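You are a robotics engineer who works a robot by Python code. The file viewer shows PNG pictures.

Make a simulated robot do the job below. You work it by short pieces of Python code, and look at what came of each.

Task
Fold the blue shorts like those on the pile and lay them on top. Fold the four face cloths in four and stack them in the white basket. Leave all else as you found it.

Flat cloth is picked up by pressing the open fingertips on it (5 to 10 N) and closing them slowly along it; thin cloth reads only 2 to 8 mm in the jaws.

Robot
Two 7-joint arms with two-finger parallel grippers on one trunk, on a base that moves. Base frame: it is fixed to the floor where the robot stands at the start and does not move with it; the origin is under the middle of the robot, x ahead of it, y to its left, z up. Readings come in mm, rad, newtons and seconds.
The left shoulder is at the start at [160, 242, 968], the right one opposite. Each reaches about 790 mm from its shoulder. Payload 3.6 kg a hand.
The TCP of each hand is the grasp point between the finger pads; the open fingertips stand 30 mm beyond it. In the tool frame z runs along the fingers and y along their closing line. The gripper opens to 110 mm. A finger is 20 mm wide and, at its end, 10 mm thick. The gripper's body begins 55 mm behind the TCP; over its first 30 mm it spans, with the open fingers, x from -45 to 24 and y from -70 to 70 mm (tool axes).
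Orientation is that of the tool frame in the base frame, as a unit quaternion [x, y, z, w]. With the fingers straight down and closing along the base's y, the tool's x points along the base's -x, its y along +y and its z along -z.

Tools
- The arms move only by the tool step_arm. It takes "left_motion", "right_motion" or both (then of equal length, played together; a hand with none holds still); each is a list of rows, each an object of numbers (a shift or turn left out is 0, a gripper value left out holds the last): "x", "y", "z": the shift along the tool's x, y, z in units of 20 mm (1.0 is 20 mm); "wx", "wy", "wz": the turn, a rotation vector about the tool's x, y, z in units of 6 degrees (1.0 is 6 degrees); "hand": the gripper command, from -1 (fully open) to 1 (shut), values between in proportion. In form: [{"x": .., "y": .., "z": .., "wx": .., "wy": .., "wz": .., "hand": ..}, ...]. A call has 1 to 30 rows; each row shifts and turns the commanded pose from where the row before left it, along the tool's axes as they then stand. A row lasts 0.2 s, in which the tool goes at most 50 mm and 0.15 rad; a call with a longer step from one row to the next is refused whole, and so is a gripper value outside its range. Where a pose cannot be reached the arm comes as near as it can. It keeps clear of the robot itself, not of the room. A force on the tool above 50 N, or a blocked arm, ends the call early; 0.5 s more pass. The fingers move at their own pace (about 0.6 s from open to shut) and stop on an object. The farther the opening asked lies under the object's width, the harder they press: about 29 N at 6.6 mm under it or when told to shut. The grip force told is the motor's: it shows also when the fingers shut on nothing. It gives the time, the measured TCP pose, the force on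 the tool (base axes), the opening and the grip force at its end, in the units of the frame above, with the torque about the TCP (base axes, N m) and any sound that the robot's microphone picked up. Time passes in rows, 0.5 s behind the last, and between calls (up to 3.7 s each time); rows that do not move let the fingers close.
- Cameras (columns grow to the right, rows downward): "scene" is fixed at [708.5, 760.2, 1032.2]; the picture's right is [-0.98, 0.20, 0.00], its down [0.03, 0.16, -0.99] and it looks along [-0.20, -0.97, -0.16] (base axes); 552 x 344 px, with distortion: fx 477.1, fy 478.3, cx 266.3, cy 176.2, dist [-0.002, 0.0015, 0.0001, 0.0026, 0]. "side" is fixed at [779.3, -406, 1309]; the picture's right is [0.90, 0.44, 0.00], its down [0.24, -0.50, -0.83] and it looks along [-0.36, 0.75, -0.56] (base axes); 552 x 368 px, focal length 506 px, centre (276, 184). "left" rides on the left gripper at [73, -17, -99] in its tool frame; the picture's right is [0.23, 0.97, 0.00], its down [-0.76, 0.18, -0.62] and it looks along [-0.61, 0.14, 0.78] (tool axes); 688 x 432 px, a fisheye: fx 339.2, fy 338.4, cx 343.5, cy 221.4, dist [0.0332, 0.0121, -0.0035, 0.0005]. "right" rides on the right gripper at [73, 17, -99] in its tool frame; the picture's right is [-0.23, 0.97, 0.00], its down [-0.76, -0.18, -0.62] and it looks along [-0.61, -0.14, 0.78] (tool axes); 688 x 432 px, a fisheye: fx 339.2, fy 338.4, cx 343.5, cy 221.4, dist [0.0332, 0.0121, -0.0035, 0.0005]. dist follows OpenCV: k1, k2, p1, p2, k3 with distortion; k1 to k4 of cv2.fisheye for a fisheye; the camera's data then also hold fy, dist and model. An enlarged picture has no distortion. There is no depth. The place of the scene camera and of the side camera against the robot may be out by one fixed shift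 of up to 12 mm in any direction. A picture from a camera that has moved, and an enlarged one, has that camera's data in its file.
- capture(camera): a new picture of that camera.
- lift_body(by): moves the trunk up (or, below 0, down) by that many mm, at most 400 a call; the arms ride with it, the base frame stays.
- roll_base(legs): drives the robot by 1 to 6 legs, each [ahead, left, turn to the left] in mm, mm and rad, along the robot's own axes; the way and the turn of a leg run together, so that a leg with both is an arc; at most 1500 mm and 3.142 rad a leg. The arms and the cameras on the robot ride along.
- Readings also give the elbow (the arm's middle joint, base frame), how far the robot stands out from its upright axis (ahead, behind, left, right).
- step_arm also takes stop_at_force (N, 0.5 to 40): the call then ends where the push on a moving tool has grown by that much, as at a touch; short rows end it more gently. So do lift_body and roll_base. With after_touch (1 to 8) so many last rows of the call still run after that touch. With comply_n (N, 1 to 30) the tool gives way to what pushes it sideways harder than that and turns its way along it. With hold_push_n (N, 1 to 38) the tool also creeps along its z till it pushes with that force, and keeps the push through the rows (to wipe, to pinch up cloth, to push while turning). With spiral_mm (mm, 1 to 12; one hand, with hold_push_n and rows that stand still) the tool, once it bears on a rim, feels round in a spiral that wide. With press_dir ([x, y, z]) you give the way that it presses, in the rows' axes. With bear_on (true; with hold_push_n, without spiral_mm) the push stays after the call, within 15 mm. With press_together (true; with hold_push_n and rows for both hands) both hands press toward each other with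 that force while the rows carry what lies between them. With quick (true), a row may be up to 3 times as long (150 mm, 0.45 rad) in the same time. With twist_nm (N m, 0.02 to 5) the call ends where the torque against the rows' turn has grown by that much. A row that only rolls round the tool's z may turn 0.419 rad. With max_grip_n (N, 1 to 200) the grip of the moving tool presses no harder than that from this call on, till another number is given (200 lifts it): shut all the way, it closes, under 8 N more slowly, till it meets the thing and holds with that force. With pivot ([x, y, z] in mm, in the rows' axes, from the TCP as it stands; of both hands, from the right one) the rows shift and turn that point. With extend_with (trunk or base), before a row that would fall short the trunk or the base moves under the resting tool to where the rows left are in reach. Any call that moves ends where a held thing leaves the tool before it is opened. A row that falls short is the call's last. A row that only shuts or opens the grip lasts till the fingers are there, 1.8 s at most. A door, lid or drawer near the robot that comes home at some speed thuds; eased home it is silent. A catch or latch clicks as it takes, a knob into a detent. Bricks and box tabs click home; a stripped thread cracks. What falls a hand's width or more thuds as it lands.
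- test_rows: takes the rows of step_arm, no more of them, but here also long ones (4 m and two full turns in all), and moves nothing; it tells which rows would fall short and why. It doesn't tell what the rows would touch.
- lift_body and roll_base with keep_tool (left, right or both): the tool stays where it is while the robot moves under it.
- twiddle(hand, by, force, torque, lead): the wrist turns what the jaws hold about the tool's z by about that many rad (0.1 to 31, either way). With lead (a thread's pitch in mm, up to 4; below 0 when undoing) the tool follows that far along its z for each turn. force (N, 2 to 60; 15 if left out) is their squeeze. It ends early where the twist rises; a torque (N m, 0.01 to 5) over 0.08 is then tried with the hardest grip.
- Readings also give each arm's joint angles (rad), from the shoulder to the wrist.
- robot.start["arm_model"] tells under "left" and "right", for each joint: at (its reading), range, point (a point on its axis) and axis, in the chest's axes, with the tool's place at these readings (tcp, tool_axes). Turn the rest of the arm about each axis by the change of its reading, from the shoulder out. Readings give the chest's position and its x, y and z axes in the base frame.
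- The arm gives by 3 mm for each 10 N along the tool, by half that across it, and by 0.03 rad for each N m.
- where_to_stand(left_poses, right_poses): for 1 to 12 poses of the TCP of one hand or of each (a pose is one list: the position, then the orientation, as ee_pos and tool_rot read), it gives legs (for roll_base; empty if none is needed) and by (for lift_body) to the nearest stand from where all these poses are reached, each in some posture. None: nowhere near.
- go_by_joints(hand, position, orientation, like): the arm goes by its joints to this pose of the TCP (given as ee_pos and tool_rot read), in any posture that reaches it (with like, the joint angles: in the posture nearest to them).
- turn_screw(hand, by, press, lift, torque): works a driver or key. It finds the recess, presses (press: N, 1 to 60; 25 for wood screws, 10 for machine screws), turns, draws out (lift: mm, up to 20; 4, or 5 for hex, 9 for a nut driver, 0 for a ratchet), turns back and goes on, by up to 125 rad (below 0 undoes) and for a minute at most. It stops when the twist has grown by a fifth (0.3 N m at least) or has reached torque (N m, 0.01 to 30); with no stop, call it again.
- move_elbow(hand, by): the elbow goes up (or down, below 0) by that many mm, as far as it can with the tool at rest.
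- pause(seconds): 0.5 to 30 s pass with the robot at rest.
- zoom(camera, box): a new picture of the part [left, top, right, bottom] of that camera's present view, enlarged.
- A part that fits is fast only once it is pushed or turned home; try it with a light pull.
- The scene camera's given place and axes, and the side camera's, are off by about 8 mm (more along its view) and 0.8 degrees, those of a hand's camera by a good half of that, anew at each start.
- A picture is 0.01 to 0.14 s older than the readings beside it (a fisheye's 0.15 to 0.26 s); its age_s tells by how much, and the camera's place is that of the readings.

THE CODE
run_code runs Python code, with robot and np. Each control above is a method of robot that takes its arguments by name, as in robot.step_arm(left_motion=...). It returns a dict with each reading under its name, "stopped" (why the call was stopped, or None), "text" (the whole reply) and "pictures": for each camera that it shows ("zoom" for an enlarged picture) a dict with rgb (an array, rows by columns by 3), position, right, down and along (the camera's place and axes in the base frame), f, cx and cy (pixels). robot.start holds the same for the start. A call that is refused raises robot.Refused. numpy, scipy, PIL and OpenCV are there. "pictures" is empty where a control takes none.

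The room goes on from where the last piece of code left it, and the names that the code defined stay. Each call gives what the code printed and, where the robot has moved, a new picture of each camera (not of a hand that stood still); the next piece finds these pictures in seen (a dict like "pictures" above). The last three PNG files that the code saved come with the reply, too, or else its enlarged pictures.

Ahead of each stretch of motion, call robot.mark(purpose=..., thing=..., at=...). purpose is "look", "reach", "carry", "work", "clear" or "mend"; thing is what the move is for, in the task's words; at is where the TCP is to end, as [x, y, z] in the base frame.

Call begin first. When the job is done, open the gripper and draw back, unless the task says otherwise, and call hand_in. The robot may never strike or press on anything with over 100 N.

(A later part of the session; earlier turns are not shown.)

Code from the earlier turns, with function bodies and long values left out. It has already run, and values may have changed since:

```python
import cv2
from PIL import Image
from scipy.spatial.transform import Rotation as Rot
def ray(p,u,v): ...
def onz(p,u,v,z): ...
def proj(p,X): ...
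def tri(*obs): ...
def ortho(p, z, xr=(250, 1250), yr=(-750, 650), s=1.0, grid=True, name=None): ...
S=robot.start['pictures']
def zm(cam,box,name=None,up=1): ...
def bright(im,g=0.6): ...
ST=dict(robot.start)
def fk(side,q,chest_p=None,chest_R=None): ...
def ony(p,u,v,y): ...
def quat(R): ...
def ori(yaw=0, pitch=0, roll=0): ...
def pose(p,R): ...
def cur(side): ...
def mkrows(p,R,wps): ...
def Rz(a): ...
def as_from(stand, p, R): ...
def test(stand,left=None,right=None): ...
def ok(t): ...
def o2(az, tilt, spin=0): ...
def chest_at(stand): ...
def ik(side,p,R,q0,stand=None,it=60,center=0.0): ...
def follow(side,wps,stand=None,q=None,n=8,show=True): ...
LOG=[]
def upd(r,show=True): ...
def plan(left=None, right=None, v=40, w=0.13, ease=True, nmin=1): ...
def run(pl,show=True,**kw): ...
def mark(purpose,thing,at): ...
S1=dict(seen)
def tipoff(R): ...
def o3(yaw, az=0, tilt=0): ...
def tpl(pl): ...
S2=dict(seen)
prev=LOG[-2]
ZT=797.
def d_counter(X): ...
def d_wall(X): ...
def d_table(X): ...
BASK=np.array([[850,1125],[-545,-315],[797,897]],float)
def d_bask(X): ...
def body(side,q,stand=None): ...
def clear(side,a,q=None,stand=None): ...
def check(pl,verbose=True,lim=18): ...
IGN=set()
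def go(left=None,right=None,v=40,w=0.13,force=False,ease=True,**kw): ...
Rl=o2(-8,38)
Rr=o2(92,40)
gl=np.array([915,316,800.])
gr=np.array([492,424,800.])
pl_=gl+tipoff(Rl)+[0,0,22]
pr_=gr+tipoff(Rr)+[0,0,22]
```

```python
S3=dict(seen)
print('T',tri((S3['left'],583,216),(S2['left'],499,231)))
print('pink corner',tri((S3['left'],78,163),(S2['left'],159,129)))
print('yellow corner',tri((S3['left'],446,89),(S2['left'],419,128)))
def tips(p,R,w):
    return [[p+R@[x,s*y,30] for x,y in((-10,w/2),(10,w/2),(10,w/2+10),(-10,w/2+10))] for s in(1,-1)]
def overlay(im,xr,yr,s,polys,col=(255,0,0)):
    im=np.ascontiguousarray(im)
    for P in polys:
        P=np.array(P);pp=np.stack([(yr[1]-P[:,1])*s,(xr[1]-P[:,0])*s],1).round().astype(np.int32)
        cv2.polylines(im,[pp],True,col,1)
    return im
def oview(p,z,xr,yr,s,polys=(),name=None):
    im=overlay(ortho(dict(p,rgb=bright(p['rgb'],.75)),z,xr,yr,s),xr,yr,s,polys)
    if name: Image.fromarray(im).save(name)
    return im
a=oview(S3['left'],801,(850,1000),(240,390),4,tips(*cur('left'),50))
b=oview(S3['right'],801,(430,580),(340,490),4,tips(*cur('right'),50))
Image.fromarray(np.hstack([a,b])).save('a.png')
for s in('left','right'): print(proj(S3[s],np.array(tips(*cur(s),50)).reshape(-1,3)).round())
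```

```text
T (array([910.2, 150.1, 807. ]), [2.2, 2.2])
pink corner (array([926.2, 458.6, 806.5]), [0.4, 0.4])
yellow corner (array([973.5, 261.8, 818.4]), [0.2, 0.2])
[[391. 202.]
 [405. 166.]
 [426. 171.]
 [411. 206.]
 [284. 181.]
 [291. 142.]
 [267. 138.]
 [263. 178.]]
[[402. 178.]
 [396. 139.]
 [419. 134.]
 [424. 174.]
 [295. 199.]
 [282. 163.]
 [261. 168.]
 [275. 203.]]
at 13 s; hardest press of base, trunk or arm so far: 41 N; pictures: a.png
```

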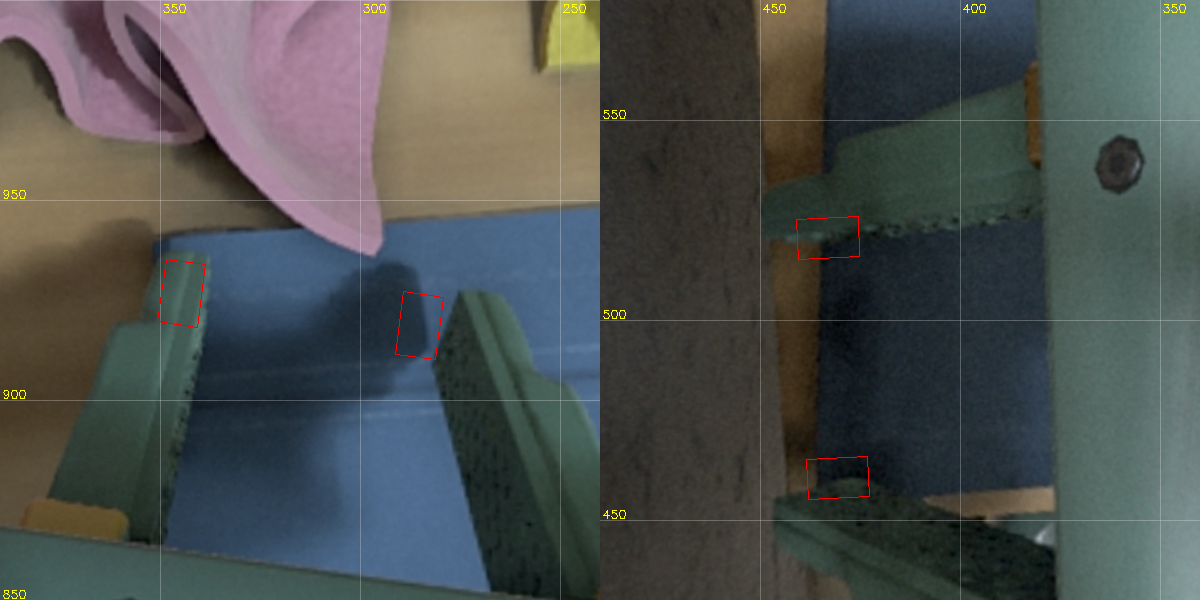

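```python
def touch(side,dist=34,step=2.0,f=3,lat=(0,0)):
    p,R=cur(side);n=int(np.ceil(dist/step))
    wp=[(p+[lat[0]*min(1,(i+1)/4),lat[1]*min(1,(i+1)/4),-step*(i+1)],R) for i in range(n)]
    r=upd(robot.step_arm(**{side+'_motion':mkrows(p,R,wp)},stop_at_force=f))
    p,R=cur(side);print('tip at',(p-tipoff(R)).round(1));return r
mark('reach','blue shorts',gl+tipoff(Rl))
r=touch('left',lat=(2,0))
mark('reach','blue shorts',gr+tipoff(Rr))
r=touch('right',lat=(2,-3))
```

```text
STOPPED: stopped in row 10 (left hand): the force on the tool changed by as much as was asked; the commanded pose now lies on the row's line, as far along as the tool got
left [906.6 317.4 837.6] F [-0.7, -0.1, 1.1] w 50.1 g 0.0 elb [ 557.  492. 1053.] q [ 2.33  0.5  -2.12  1.33  1.73 -0.91 -2.08]
right [491.3 412.6 851.7] F [-0.5, 0.1, 0.6] w 50.1 g 0.0 elb [567.  12. 965.] q [ 1.96 -0.34 -1.46  1.59 -2.15  1.21  0.03]
base [123.6, 126.5, -0.005] chest [264.2, 125.0, 975.1] t 15.6
  > left joints allow a turn about the tool's z of: [0.873, -5.236]
  > hardest press of base, trunk or arm so far: 41 N
  > stops so far: 1
  > stopped in row 10 (left hand): the force on the tool changed by as much as was asked; the commanded pose now lies on the row's line, as far along as the tool got
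tip at [917.2 315.9 807.8]
STOPPED: stopped in row 11 (right hand): the force on the tool changed by as much as was asked; the commanded pose now lies on the row's line, as far along as the tool got
left [906.6 317.3 837.6] F [-0.9, 0.3, 0.8] w 50.1 g 0.0 elb [ 557.  492. 1053.] q [ 2.33  0.49 -2.12  1.33  1.73 -0.91 -2.08]
right [493.6 408.9 833.7] F [0.4, 0.2, 2.3] w 50.1 g 0.0 elb [568.   7. 955.] q [ 1.92 -0.32 -1.5   1.61 -2.18  1.18  0.04]
base [123.6, 126.5, -0.005] chest [264.2, 124.9, 975.1] t 18.3
  > right joints allow a turn about the tool's z of: [3.316, -3.142]
  > hardest press of base, trunk or arm so far: 41 N
  > stops so far: 1
  > stopped in row 11 (right hand): the force on the tool changed by as much as was asked; the commanded pose now lies on the row's line, as far along as the tool got
tip at [493.2 420.5 804.3]
at 18 s; hardest press of base, trunk or arm so far: 41 N; pictures: scene, right, left, side
```

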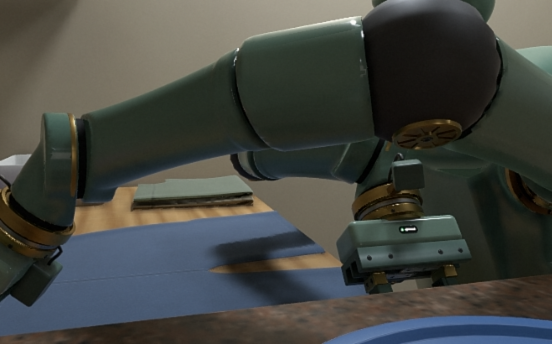

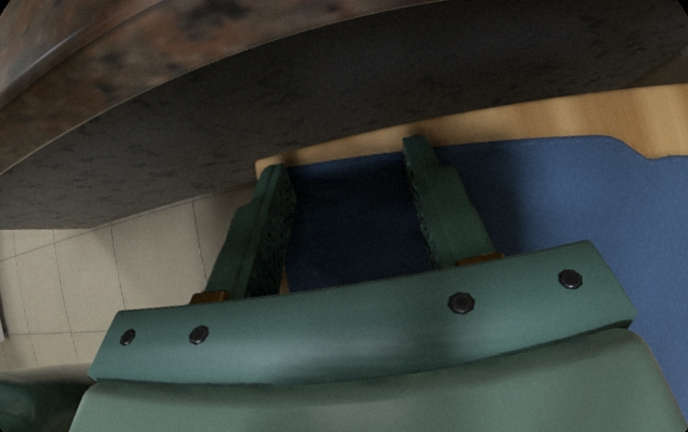

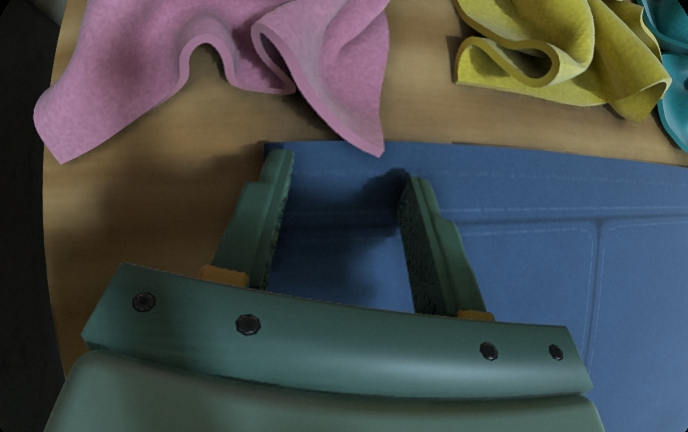

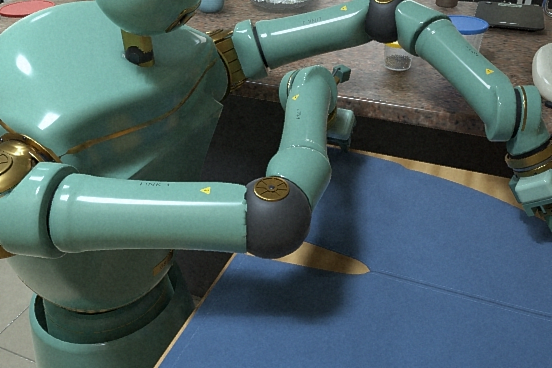

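```python
def pinch_rows(side,shift=(0,0),n=8,pre=3,post=2):
    p,R=cur(side);w0=ST[side+'_width'];sh=np.array([shift[0],shift[1],0.])
    wp=[(p,R)]*pre+[(p+sh*(i+1)/n,R,w0*(1-(i+1)/n)) for i in range(n)]+[(p+sh,R)]*post
    return mkrows(p,R,wp),[float(x) for x in R.T@[0,0,-1.]]
def pinch(side,shift=(0,0),f=7,**kw):
    rows,pd=pinch_rows(side,shift,**kw)
    r=upd(robot.step_arm(**{side+'_motion':rows},hold_push_n=f,press_dir=pd))
    p,R=cur(side);print('tip at',(p-tipoff(R)).round(1));return r
mark('reach','blue shorts',cur('left')[0]+[-3,-14,0])
r=pinch('left',(-3,-14))
```

```text
left [903.5 304.5 837.1] F [-0.2, 2.4, 6.8] w 6.4 g 6.3 elb [ 560.  484. 1055.] q [ 2.33  0.47 -2.12  1.34  1.71 -0.92 -2.03]
right [493.3 408.9 833.9] F [0.4, -0.3, 1.3] w 50.1 g 0.0 elb [568.   7. 955.] q [ 1.92 -0.32 -1.5   1.61 -2.18  1.18  0.04]
base [123.6, 126.5, -0.005] chest [263.4, 124.8, 975.3] t 21.1
  > left joints allow a turn about the tool's z of: [0.873, -5.061]
  > hardest press of base, trunk or arm so far: 41 N
  > stops so far: 1
tip at [914.1 303.3 807.3]
at 21 s; hardest press of base, trunk or arm so far: 41 N; pictures: scene, left, side
```

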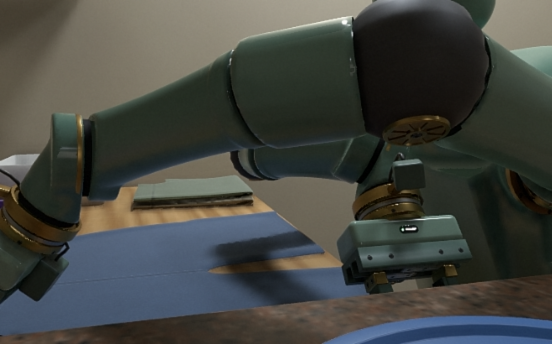

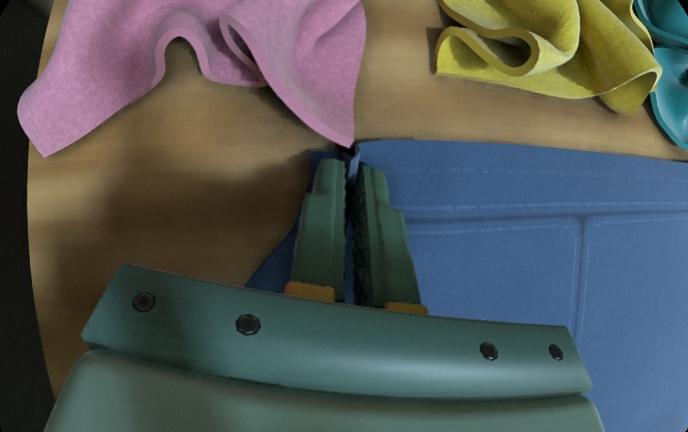

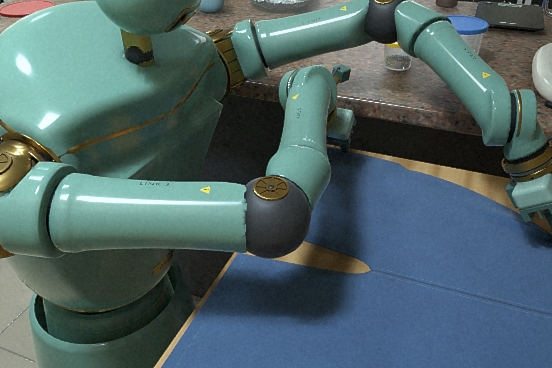

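```python
mark('reach','blue shorts',cur('right')[0]+[22,0,0])
r=pinch('right',(22,0),post=3)
```

```text
left [903.3 304.  837.1] F [0.0, 1.8, 6.4] w 6.4 g 6.4 elb [ 560.  484. 1054.] q [ 2.33  0.47 -2.12  1.34  1.71 -0.92 -2.03]
right [513.3 408.7 833.6] F [-1.2, 0.3, 7.3] w 8.1 g 24.5 elb [570.   2. 952.] q [ 1.92 -0.3  -1.49  1.56 -2.14  1.16 -0.03]
base [123.6, 126.5, -0.005] chest [263.1, 124.6, 975.4] t 24.1
  > right joints allow a turn about the tool's z of: [3.316, -3.142]
  > hardest press of base, trunk or arm so far: 41 N
  > stops so far: 1
tip at [512.9 420.5 804.3]
at 24 s; hardest press of base, trunk or arm so far: 41 N; pictures: scene, right, side
```

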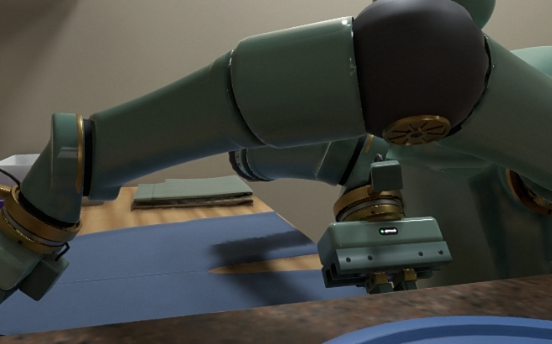

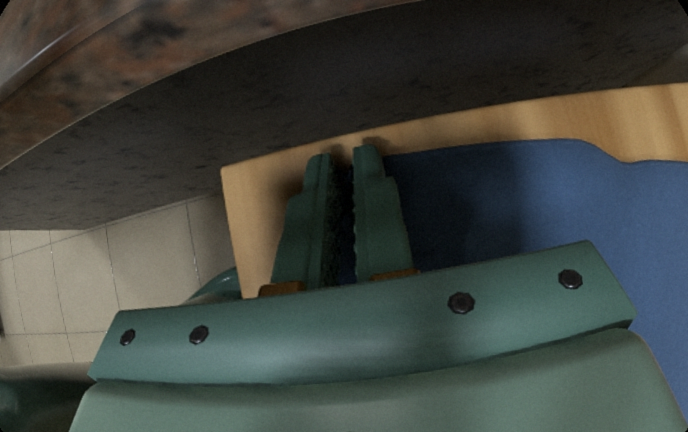

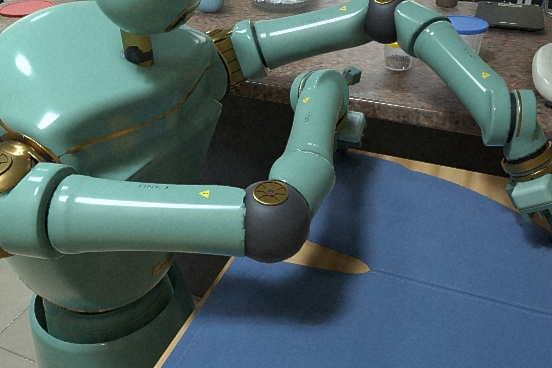

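```python
c0=np.array([665,133,805.]);a_=np.radians(3.4);U=np.array([np.cos(a_),np.sin(a_),0]);Nn=np.array([-np.sin(a_),np.cos(a_),0]);Z=np.array([0,0,1.])
def un(p): return (np.array(p)-c0)@U,(np.array(p)-c0)@Nn
def P_(u,n,h): return c0+u*U+n*Nn+h*Z
def tcp(tip,R): return np.array(tip)-R[:,2]*26
def tipof(side): p,R=cur(side);return p+R[:,2]*26
def RX(a): return Rot.from_euler('x',a,degrees=True).as_matrix()
print(un(tipof('left')),un(tipof('right')),tipof('left'),tipof('right'))
uL,nL=un(tipof('left'));uR,nR=un(tipof('right'))
def W(u,n,h,R): return (tcp(P_(u,n,h),R),R,0)
l1=[W(uL-3,nL-10,40,o2(-6,38)),W(uL-3,110,85,o2(-4,38)),W(uL-2,70,110,RX(8)@o2(0,38))]
r1=[W(uR+2,nR-30,45,o2(92,42)),W(uR+2,185,135,o2(92,46)),W(uR+2,80,205,o2(93,52))]
pl=plan(left=l1,right=r1,v=30);check(pl)
qL=clear('left',pl['left'])[2];qR=clear('right',pl['right'])[2]
for dy in(-120,-150):
  st=(130,126.5+dy,0)
  l2=[W(uL-2,-105,80,RX(15)@o2(0,38)),W(uL-2,-138,22,RX(20)@o2(0,38))]
  r2=[W(uR+2,-200,140,o2(93,55)),W(uR+2,-288,25,o2(93,58))]
  qa=follow('left',l2,st,qL);qb=follow('right',r2,st,qR)
  print(clear('left',l2[-1:],qa,st)[0],clear('right',r2[-1:],qb,st)[0])
```

```text
(np.float64(263.84744238994426), np.float64(153.65420664671058)) (np.float64(-134.69347778139175), np.float64(301.0237349681637)) [919.27035171 302.03158379 816.67762982] [512.69097984 425.50569968 813.77079042]
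left clear {'arm-counter': 44, 'hand-table': 65} elbow end [ 565.  377. 1101.] zmin 1060.0 q [ 2.46  0.12 -2.11  1.05  1.98 -1.28 -1.88] ikerr 0 
right clear {'hand-table': 60} elbow end [ 576. -214. 1001.] zmin 957.0 q [ 2.03  0.39 -0.99  2.12 -1.75  1.37 -0.18] ikerr 0 
11 rows: every row is in reach
left [917.  38. 905.] [ 2.36 -0.13 -2.14  0.8   1.99 -1.37 -1.89] err 0.0 0.0 elbow [ 577.  184. 1068.] wrist [ 800.   -0. 1049.]
left [919.   4. 846.] [ 2.19 -0.31 -2.2   0.55  1.94 -1.39 -1.92] err 0.0 0.0 elbow [ 574.  129. 1013.] wrist [801. -47. 987.]
right [546. -96. 960.] [ 1.63  1.   -0.75  2.35 -1.45  1.35 -0.65] err 0.0 0.0 elbow [ 470. -488.  925.] wrist [ 554. -251. 1069.]
right [ 551. -184.  844.] [ 1.1   1.42 -0.73  2.32 -1.17  1.12 -1.33] err 0.0 0.0 elbow [ 347. -542.  931.] wrist [ 559. -345.  944.]
{'arm-counter': np.float64(171.67796827019066), 'hand-counter': np.float64(430.2479853457359), 'arm-wall': np.float64(497.6250706547514), 'hand-wall': np.float64(503.3154194166955), 'arm-table': np.float64(110.91736420562756), 'hand-table': np.float64(42.735833308549104), 'arm-basket': np.float64(236.47365872100949), 'hand-basket': np.float64(229.0658987574115)} {'arm-counter': np.float64(671.4358014488352), 'hand-counter': np.float64(676.558301763498), 'arm-wall': np.float64(22.885786823767944), 'hand-wall': np.float64(318.19663550815966), 'arm-table': np.float64(78.96961951719811), 'hand-table': np.float64(37.76237749278505), 'arm-basket': np.float64(244.66127864170556), 'hand-basket': np.float64(233.01105552911977)}
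left [917.  38. 905.] [ 2.39 -0.03 -2.15  0.93  1.96 -1.34 -1.87] err 0.0 0.0 elbow [ 578.  183. 1079.] wrist [ 800.   -0. 1049.]
left [919.   4. 846.] [ 2.25 -0.19 -2.21  0.76  1.91 -1.35 -1.86] err 0.0 0.0 elbow [ 582.  135. 1034.] wrist [801. -47. 987.]
right [546. -96. 960.] [ 1.68  0.9  -0.82  2.35 -1.54  1.32 -0.53] err 0.0 0.0 elbow [ 497. -496.  926.] wrist [ 554. -251. 1069.]
right [ 551. -184.  844.] [ 1.16  1.31 -0.77  2.36 -1.29  1.1  -1.16] err 0.0 0.0 elbow [ 371. -563.  910.] wrist [ 559. -345.  944.]
{'arm-counter': np.float64(196.21643854549885), 'hand-counter': np.float64(430.2572723756458), 'arm-wall': np.float64(497.6143964689686), 'hand-wall': np.float64(503.3060726301907), 'arm-table': np.float64(110.91914764688579), 'hand-table': np.float64(42.73711966478095), 'arm-basket': np.float64(236.4633648887094), 'hand-basket': np.float64(229.05758431703958)} {'arm-counter': np.float64(700.0418545683665), 'hand-counter': np.float64(676.5575708886637), 'arm-wall': np.float64(0.2127830470566323), 'hand-wall': np.float64(318.1971948180481), 'arm-table': np.float64(78.97001101448598), 'hand-table': np.float64(37.76266628621261), 'arm-basket': np.float64(244.66054180858123), 'hand-basket': np.float64(233.0105459832697)}
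at 24 s; hardest press of base, trunk or arm so far: 41 N; pictures: scene, side
```

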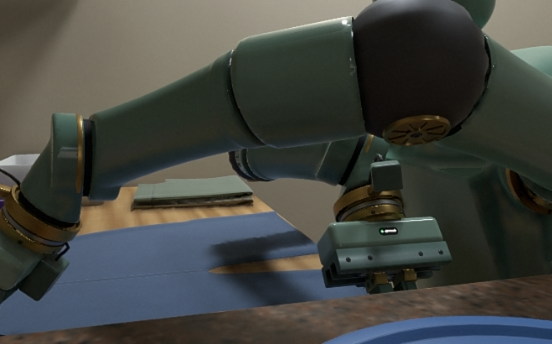

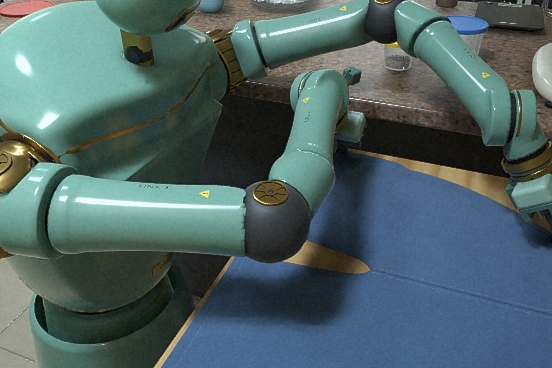

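```python
mark('work','blue shorts',r1[-1][0])
r=run(pl)
```

```text
left [906.  215.1 932.6] F [-0.4, -0.1, -0.6] w 5.6 g 3.2 elb [ 566.  380. 1101.] q [ 2.46  0.13 -2.1   1.07  1.96 -1.28 -1.87]
right [ 529.7  185.7 1024.9] F [0.1, 0.0, -0.6] w 3.4 g 12.0 elb [ 577. -213. 1005.] q [ 2.04  0.39 -1.    2.11 -1.74  1.37 -0.18]
base [123.6, 126.5, -0.005] chest [263.8, 124.6, 975.7] t 27.2
  > left joints allow a turn about the tool's z of: [1.047, -5.061]
  > right joints allow a turn about the tool's z of: [3.84, -2.793]
  > hardest press of base, trunk or arm so far: 41 N
  > stops so far: 1
at 27 s; hardest press of base, trunk or arm so far: 41 N; pictures: scene, right, left, side
```

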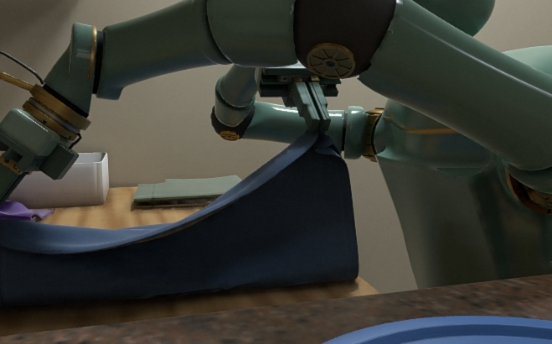

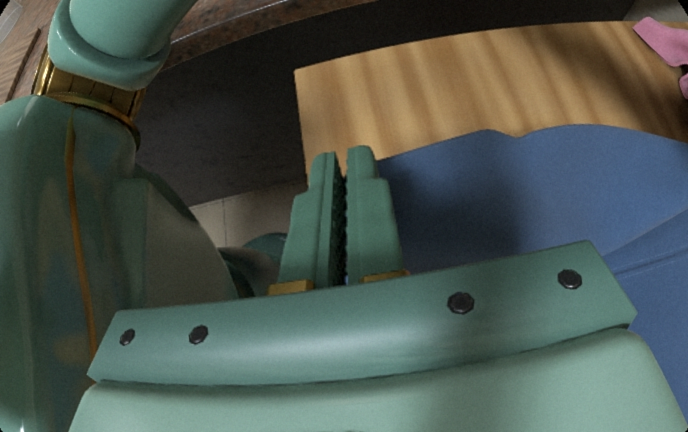

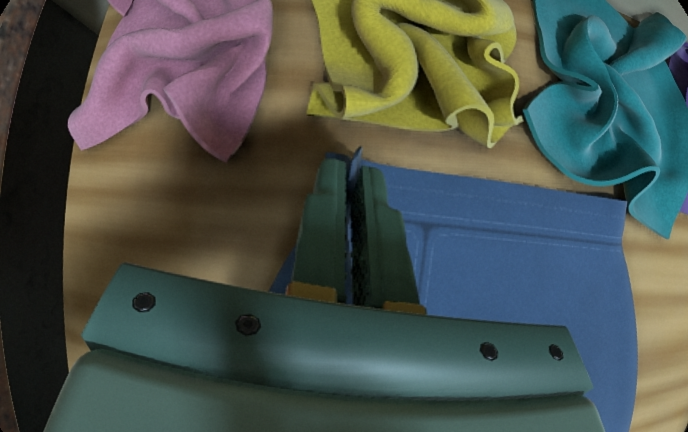

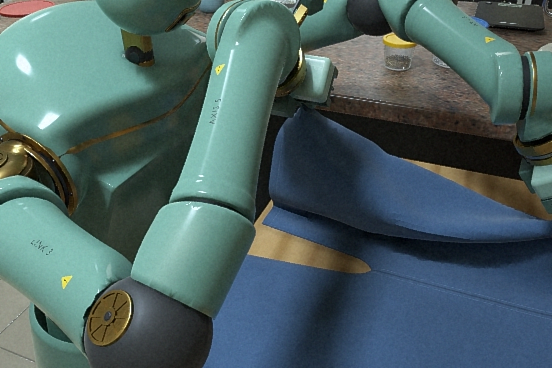

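```python
S4=dict(seen)
print(tri((S4['right'],521,135),(S4['side'],385,150)), proj(S4['scene'],tri((S4['right'],521,135),(S4['side'],385,150))[0]))
za=zm('scene',[0,100,380,330]);zb=zm('side',[240,70,552,290])
Image.fromarray(cv2.resize(bright(za['rgb'],.6),None,fx=2,fy=2,interpolation=cv2.INTER_CUBIC)).save('a.png')
Image.fromarray(cv2.resize(bright(zb['rgb'],.7),None,fx=2,fy=2,interpolation=cv2.INTER_CUBIC)).save('b.png')
zc=zm('left',[270,120,430,320]);Image.fromarray(bright(zc['rgb'],.7)).save('c.png')
print(tipof('left'),tipof('right'),np.linalg.norm(tipof('left')-tipof('right')))
```

```text
(array([642.4, 246.4, 934.7]), [0.6, 0.6]) [[232.11856152 187.65165424]]
[922.02291726 217.75353011 912.2966776 ] [ 528.67703691  205.96086322 1008.63805153] 405.1440594485326
at 29 s; hardest press of base, trunk or arm so far: 41 N; pictures: a.png, b.png, c.png
```

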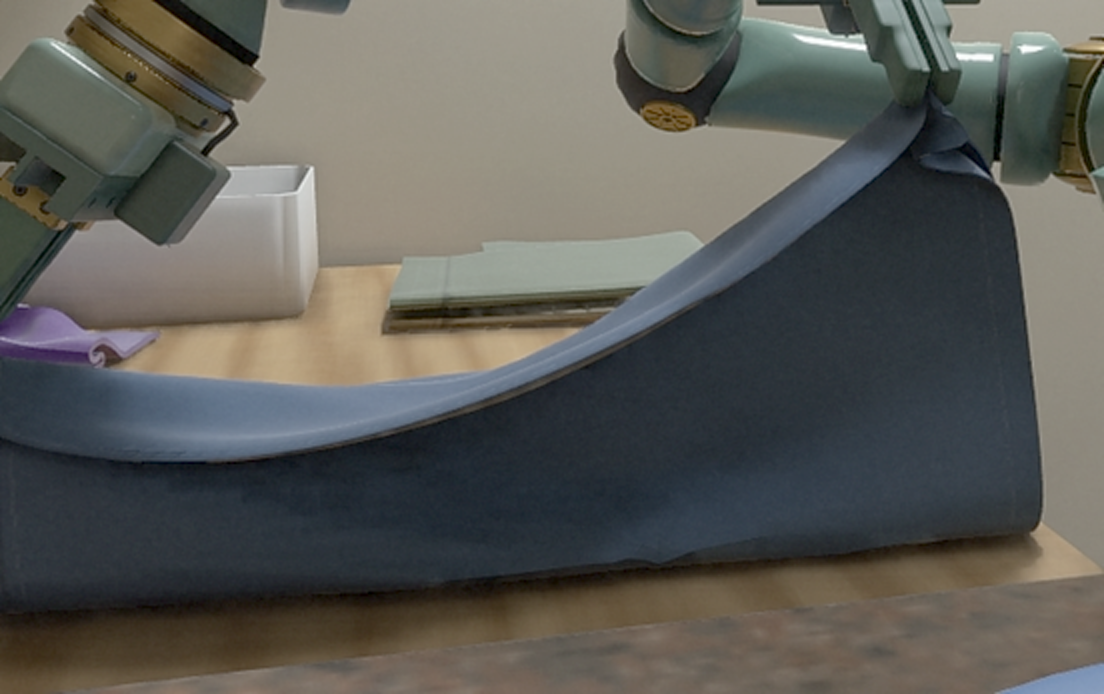

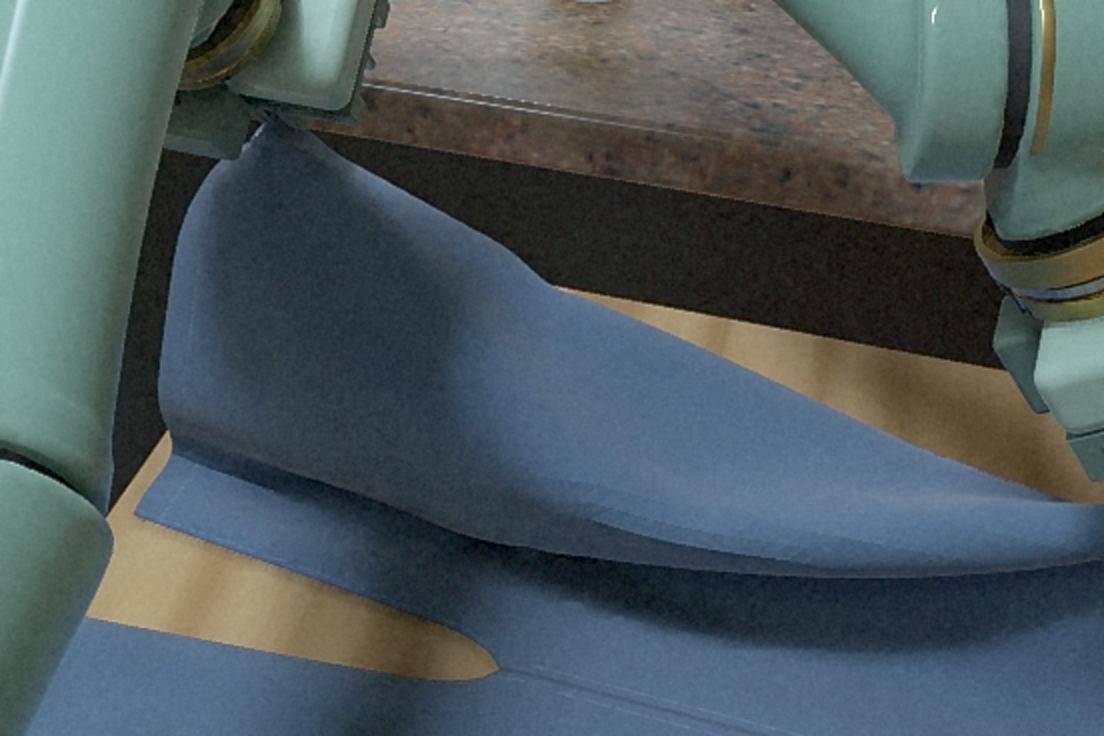

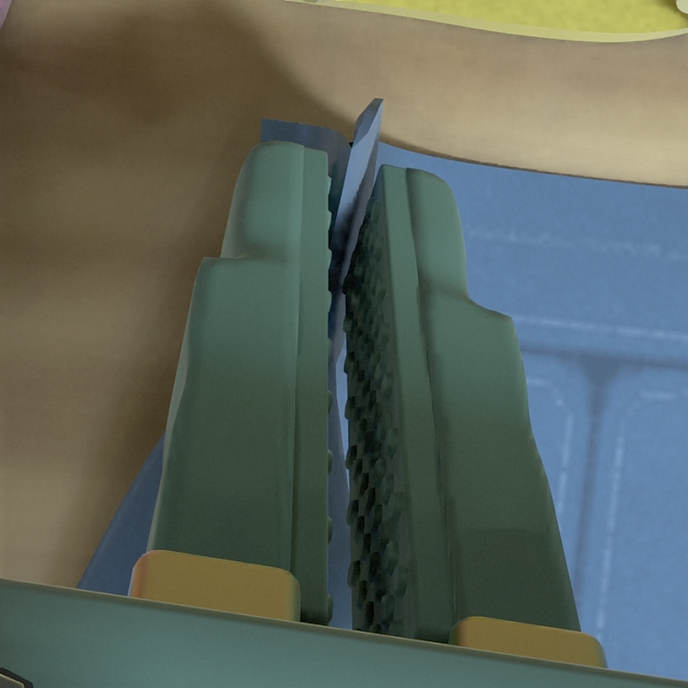

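```python
def W(u,n,h,R): return (tcp(P_(u,n,h),R),R)
mark('work','blue shorts',cur('right')[0]+[4,-112,0])
r=upd(robot.roll_base(legs=[[6,-112,0]]))
print(un(tipof('left')),un(tipof('right')))
l2=[W(uL+2,-95,88,RX(15)@o2(0,38)),W(uL+2,-128,40,RX(20)@o2(0,38))]
r2=[W(uR-2,-170,180,o2(93,52)),W(uR-2,-272,70,o2(93,52))]
pl=plan(left=l2,right=r2,v=30);check(pl)
```

```text
left [912.2 103.1 932.2] F [-0.5, -0.5, 0.2] w 5.6 g 3.2 elb [ 572.  269. 1101.] q [ 2.46  0.13 -2.1   1.07  1.96 -1.28 -1.87]
right [ 536.6   74.1 1024.7] F [0.7, -0.3, -0.7] w 3.4 g 12.0 elb [ 583. -324. 1003.] q [ 2.04  0.39 -1.    2.11 -1.75  1.36 -0.18]
base [127.0, 12.7, -0.0] chest [270.1, 12.8, 975.8] t 30.4
  > hardest press of base, trunk or arm so far: 41 N
  > stops so far: 1
(np.float64(261.1457946463412), np.float64(-42.760611066214665)) (np.float64(-131.5314803052908), np.float64(-30.762068686364966))
left clear {'hand-table': 61} elbow end [ 575.  138. 1020.] zmin 1020.0 q [ 2.21 -0.3  -2.17  0.54  1.95 -1.42 -1.95] ikerr 0 
right clear {'arm-wall': 34} elbow end [ 371. -529.  933.] zmin 930.0 q [ 1.35  1.34 -0.73  2.36 -1.3   1.31 -1.09] ikerr 0 
11 rows: every row is in reach
at 31 s; hardest press of base, trunk or arm so far: 41 N; pictures: scene, right, left, side
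```

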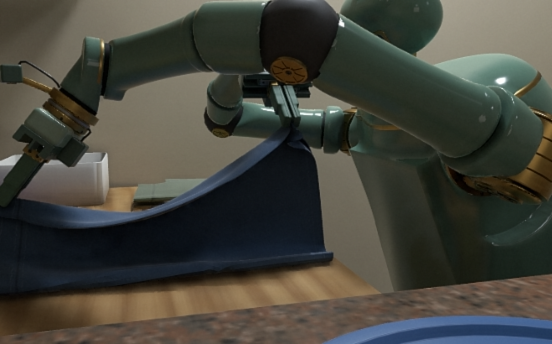

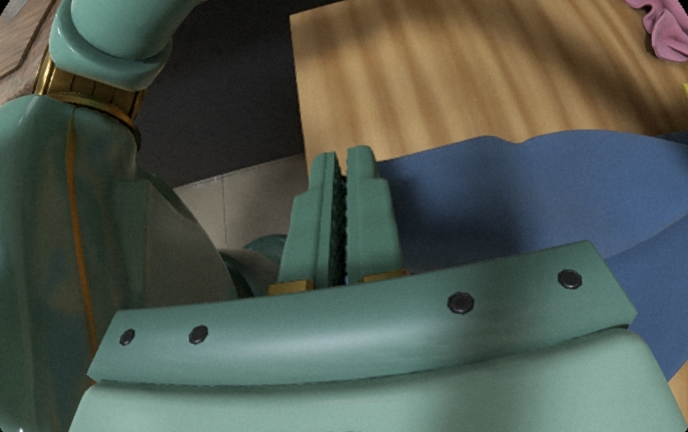

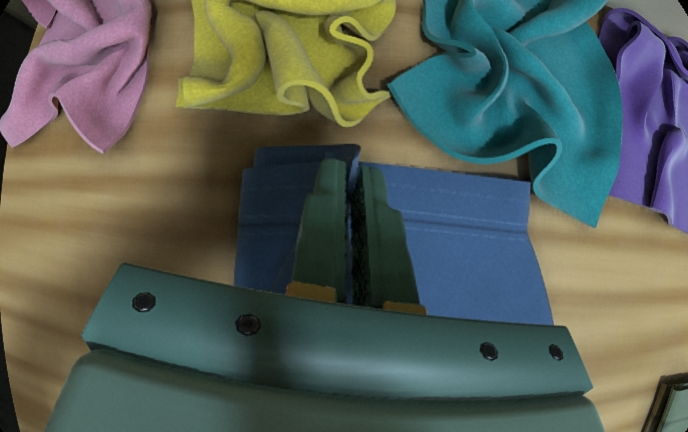

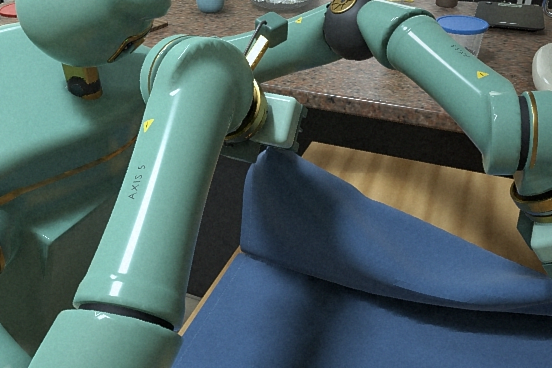

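```python
S5=dict(seen)
mark('work','blue shorts',r2[-1][0])
r=run(pl)
```

```text
left [921.4  14.8 864.7] F [-0.8, -0.3, 0.6] w 5.6 g 3.3 elb [ 576.  142. 1020.] q [ 2.21 -0.29 -2.12  0.55  1.91 -1.43 -1.93]
right [ 545.5 -166.8  891.5] F [1.2, 0.9, -0.6] w 3.6 g 12.0 elb [ 370. -528.  934.] q [ 1.34  1.35 -0.71  2.37 -1.3   1.31 -1.08]
base [126.9, 13.1, 0.001] chest [269.9, 13.6, 975.8] t 34.4
  > left joints allow a turn about the tool's z of: [1.047, -4.887]
  > right joints allow a turn about the tool's z of: [4.014, -1.92]
  > hardest press of base, trunk or arm so far: 41 N
  > stops so far: 1
at 35 s; hardest press of base, trunk or arm so far: 41 N; pictures: scene, right, left, side
```

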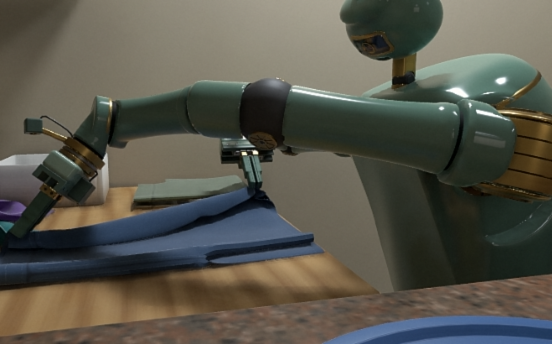

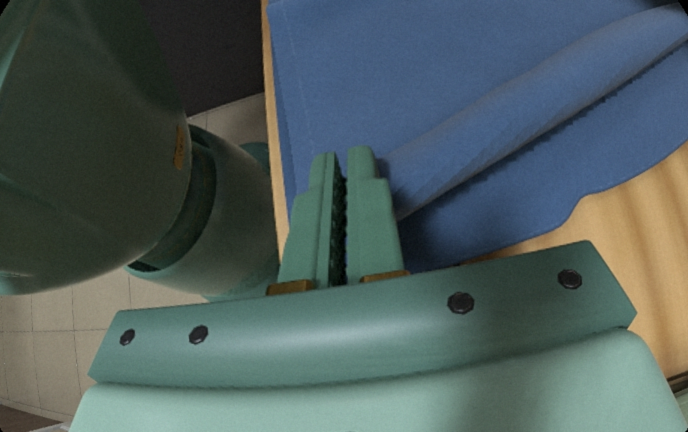

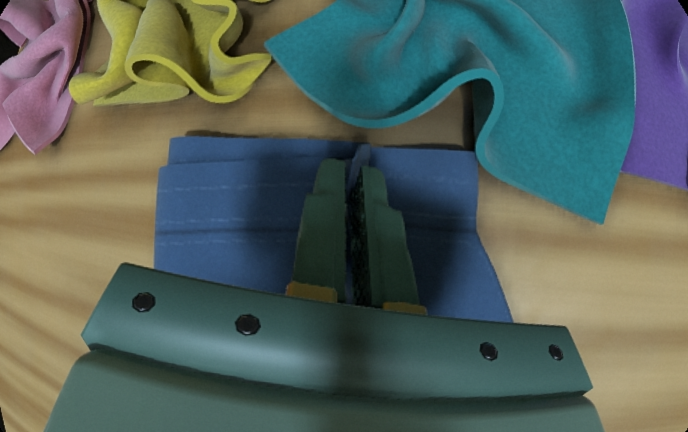

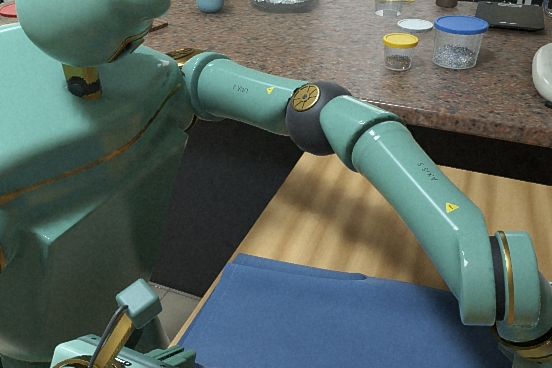

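```python
S6=dict(seen)
a=oview(S6['right'],807,(440,1000),(-250,200),1.5)
b=oview(S6['left'],807,(440,1000),(-250,200),1.5)
c=oview(S6['side'],807,(440,1000),(-250,200),1.5)
Image.fromarray(np.hstack([a,b,c])).save('a.png')
za=zm('scene',[0,160,340,320]);Image.fromarray(cv2.resize(bright(za['rgb'],.6),None,fx=2.5,fy=2.5,interpolation=cv2.INTER_CUBIC)).save('b.png')
zc=zm('left',[140,100,520,320]);Image.fromarray(cv2.resize(bright(zc['rgb'],.6),None,fx=1.6,fy=1.6,interpolation=cv2.INTER_CUBIC)).save('c.png')
print(tipof('left'),tipof('right'),np.linalg.norm(tipof('left')-tipof('right')))
```

```text
[937.45421789  21.76996417 845.47289186] [ 544.52336682 -146.38466625  875.42951975] 428.4484017994549
at 35 s; hardest press of base, trunk or arm so far: 41 N; pictures: b.png, c.png
```

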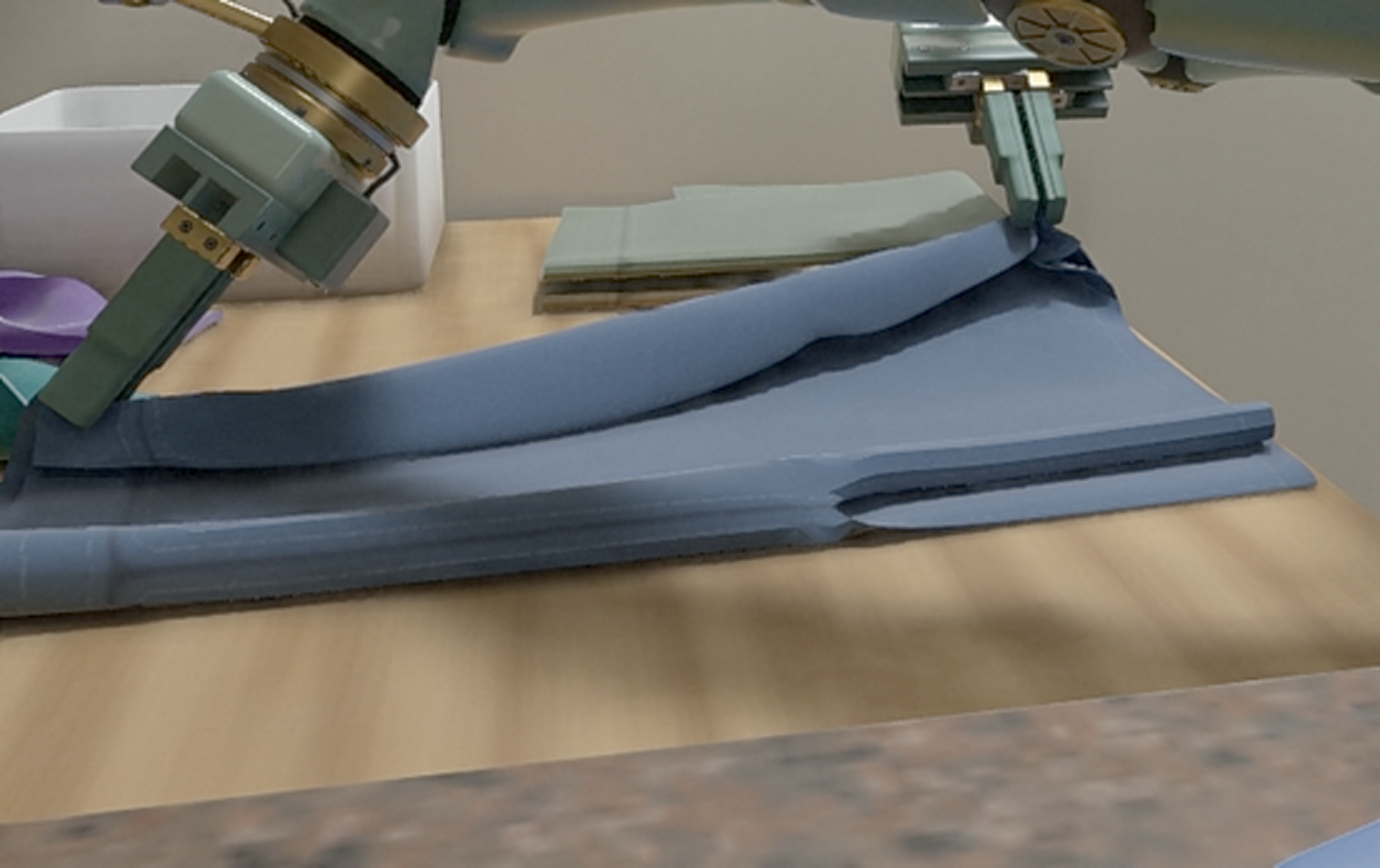

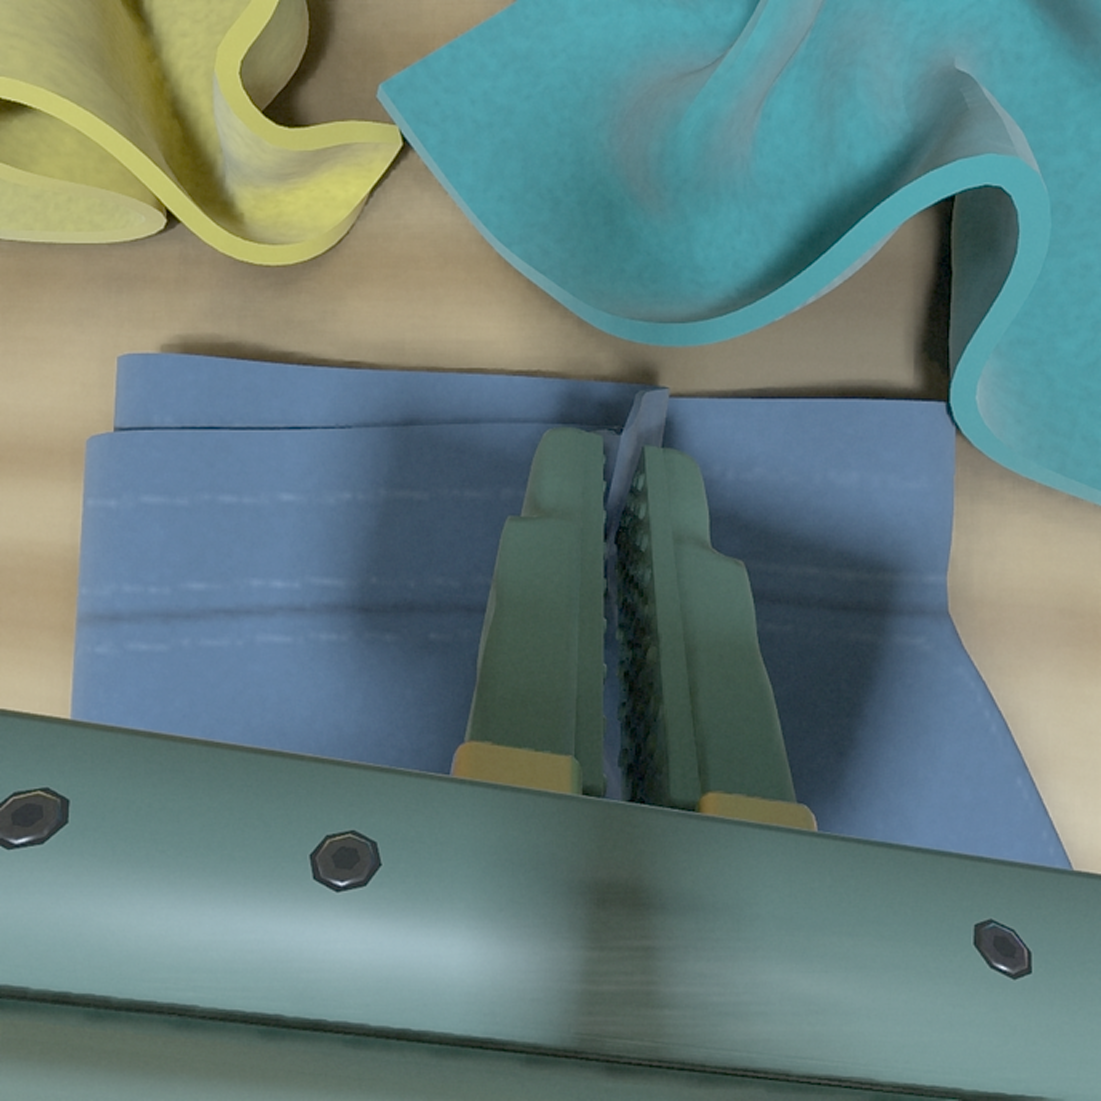

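View /workdir/runs/start0/a.png

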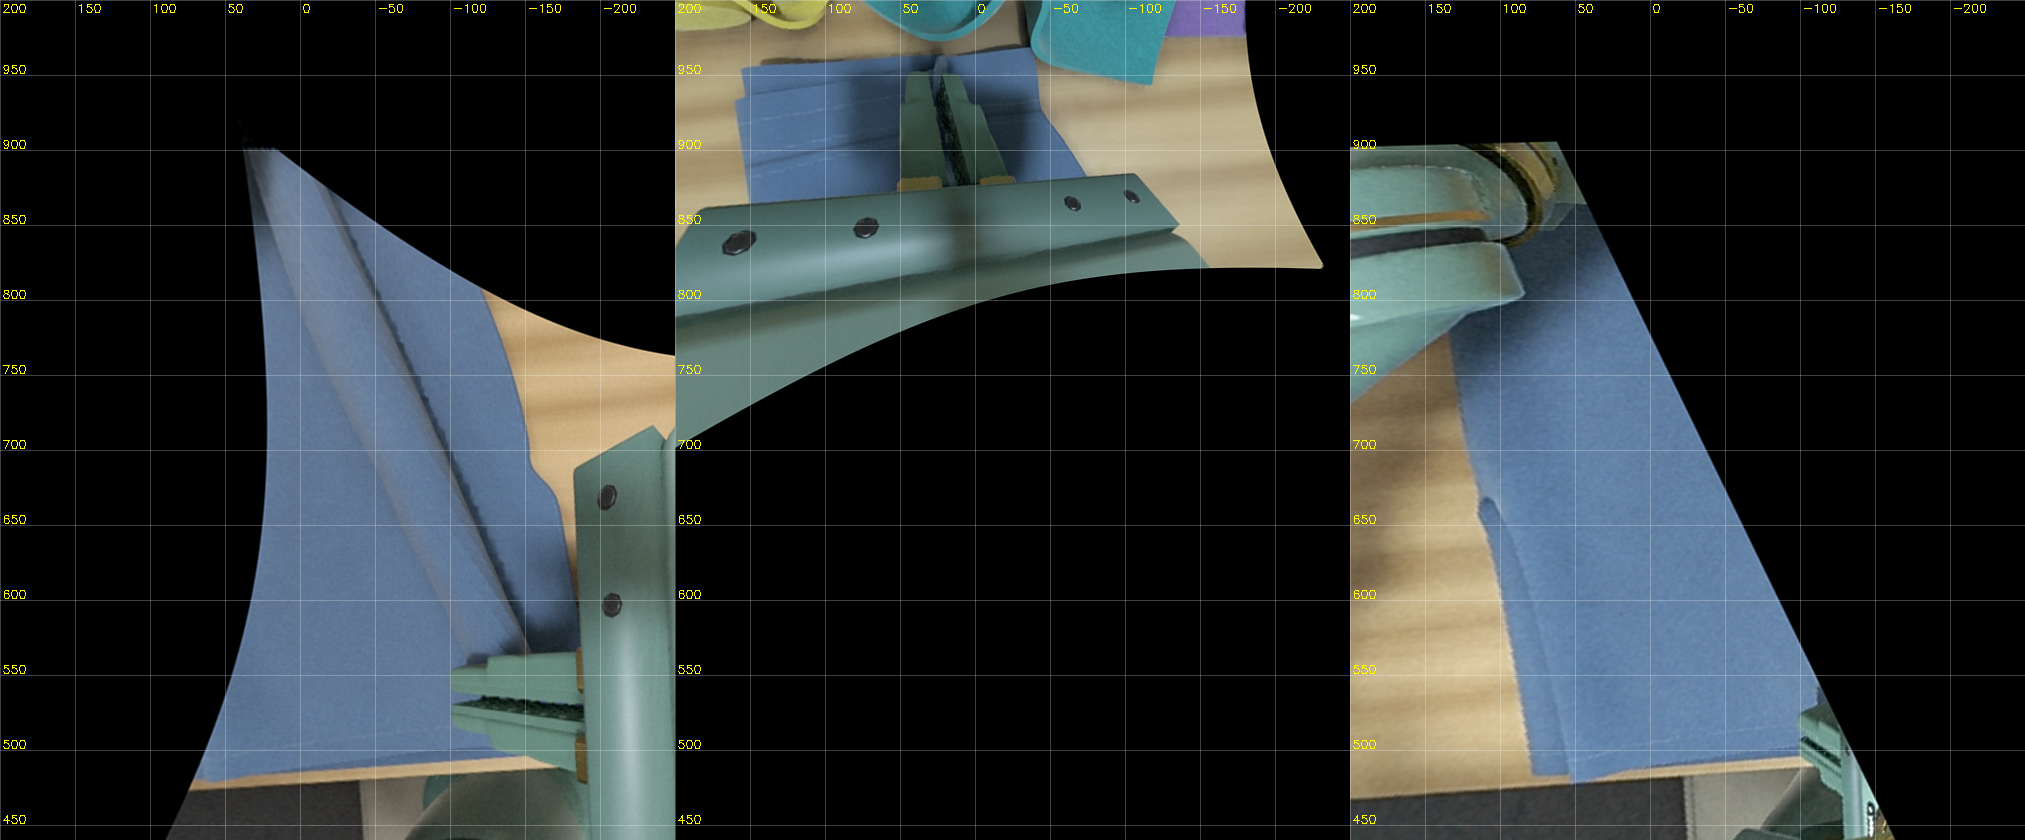

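```python
Rl=RX(12)@o2(0,38);Rr=o2(93,42)
l3=[(tcp([936,6,828],Rl),Rl)];r3=[(tcp([549,-178,826],Rr),Rr)]
mark('work','blue shorts',r3[-1][0])
r=go(left=l3,right=r3,v=18)
```

```text
left clear {'hand-table': 53} elbow end [ 580.  154. 1020.] zmin 1020.0 q [ 2.2  -0.25 -2.11  0.63  1.9  -1.32 -1.87] ikerr 0 
right clear {'arm-wall': 33, 'hand-table': 59} elbow end [ 362. -531.  936.] zmin 934.0 q [ 1.32  1.38 -0.8   2.35 -1.48  1.4  -1.15] ikerr 0 
5 rows: every row is in reach
left [919.6   2.2 848.5] F [-0.2, -0.4, 2.2] w 5.9 g 4.6 elb [ 580.  154. 1019.] q [ 2.2  -0.25 -2.09  0.62  1.89 -1.34 -1.87]
right [ 549.8 -195.2  845.8] F [1.2, 1.8, 1.5] w 3.6 g 12.2 elb [ 362. -530.  936.] q [ 1.31  1.38 -0.78  2.35 -1.47  1.41 -1.16]
base [126.9, 13.1, 0.001] chest [269.6, 13.8, 975.9] t 35.9
  > left joints allow a turn about the tool's z of: [1.047, -4.887]
  > right joints allow a turn about the tool's z of: [4.014, -1.745]
  > hardest press of base, trunk or arm so far: 41 N
  > stops so far: 1
at 36 s; hardest press of base, trunk or arm so far: 41 N; pictures: scene, right, left, side
```

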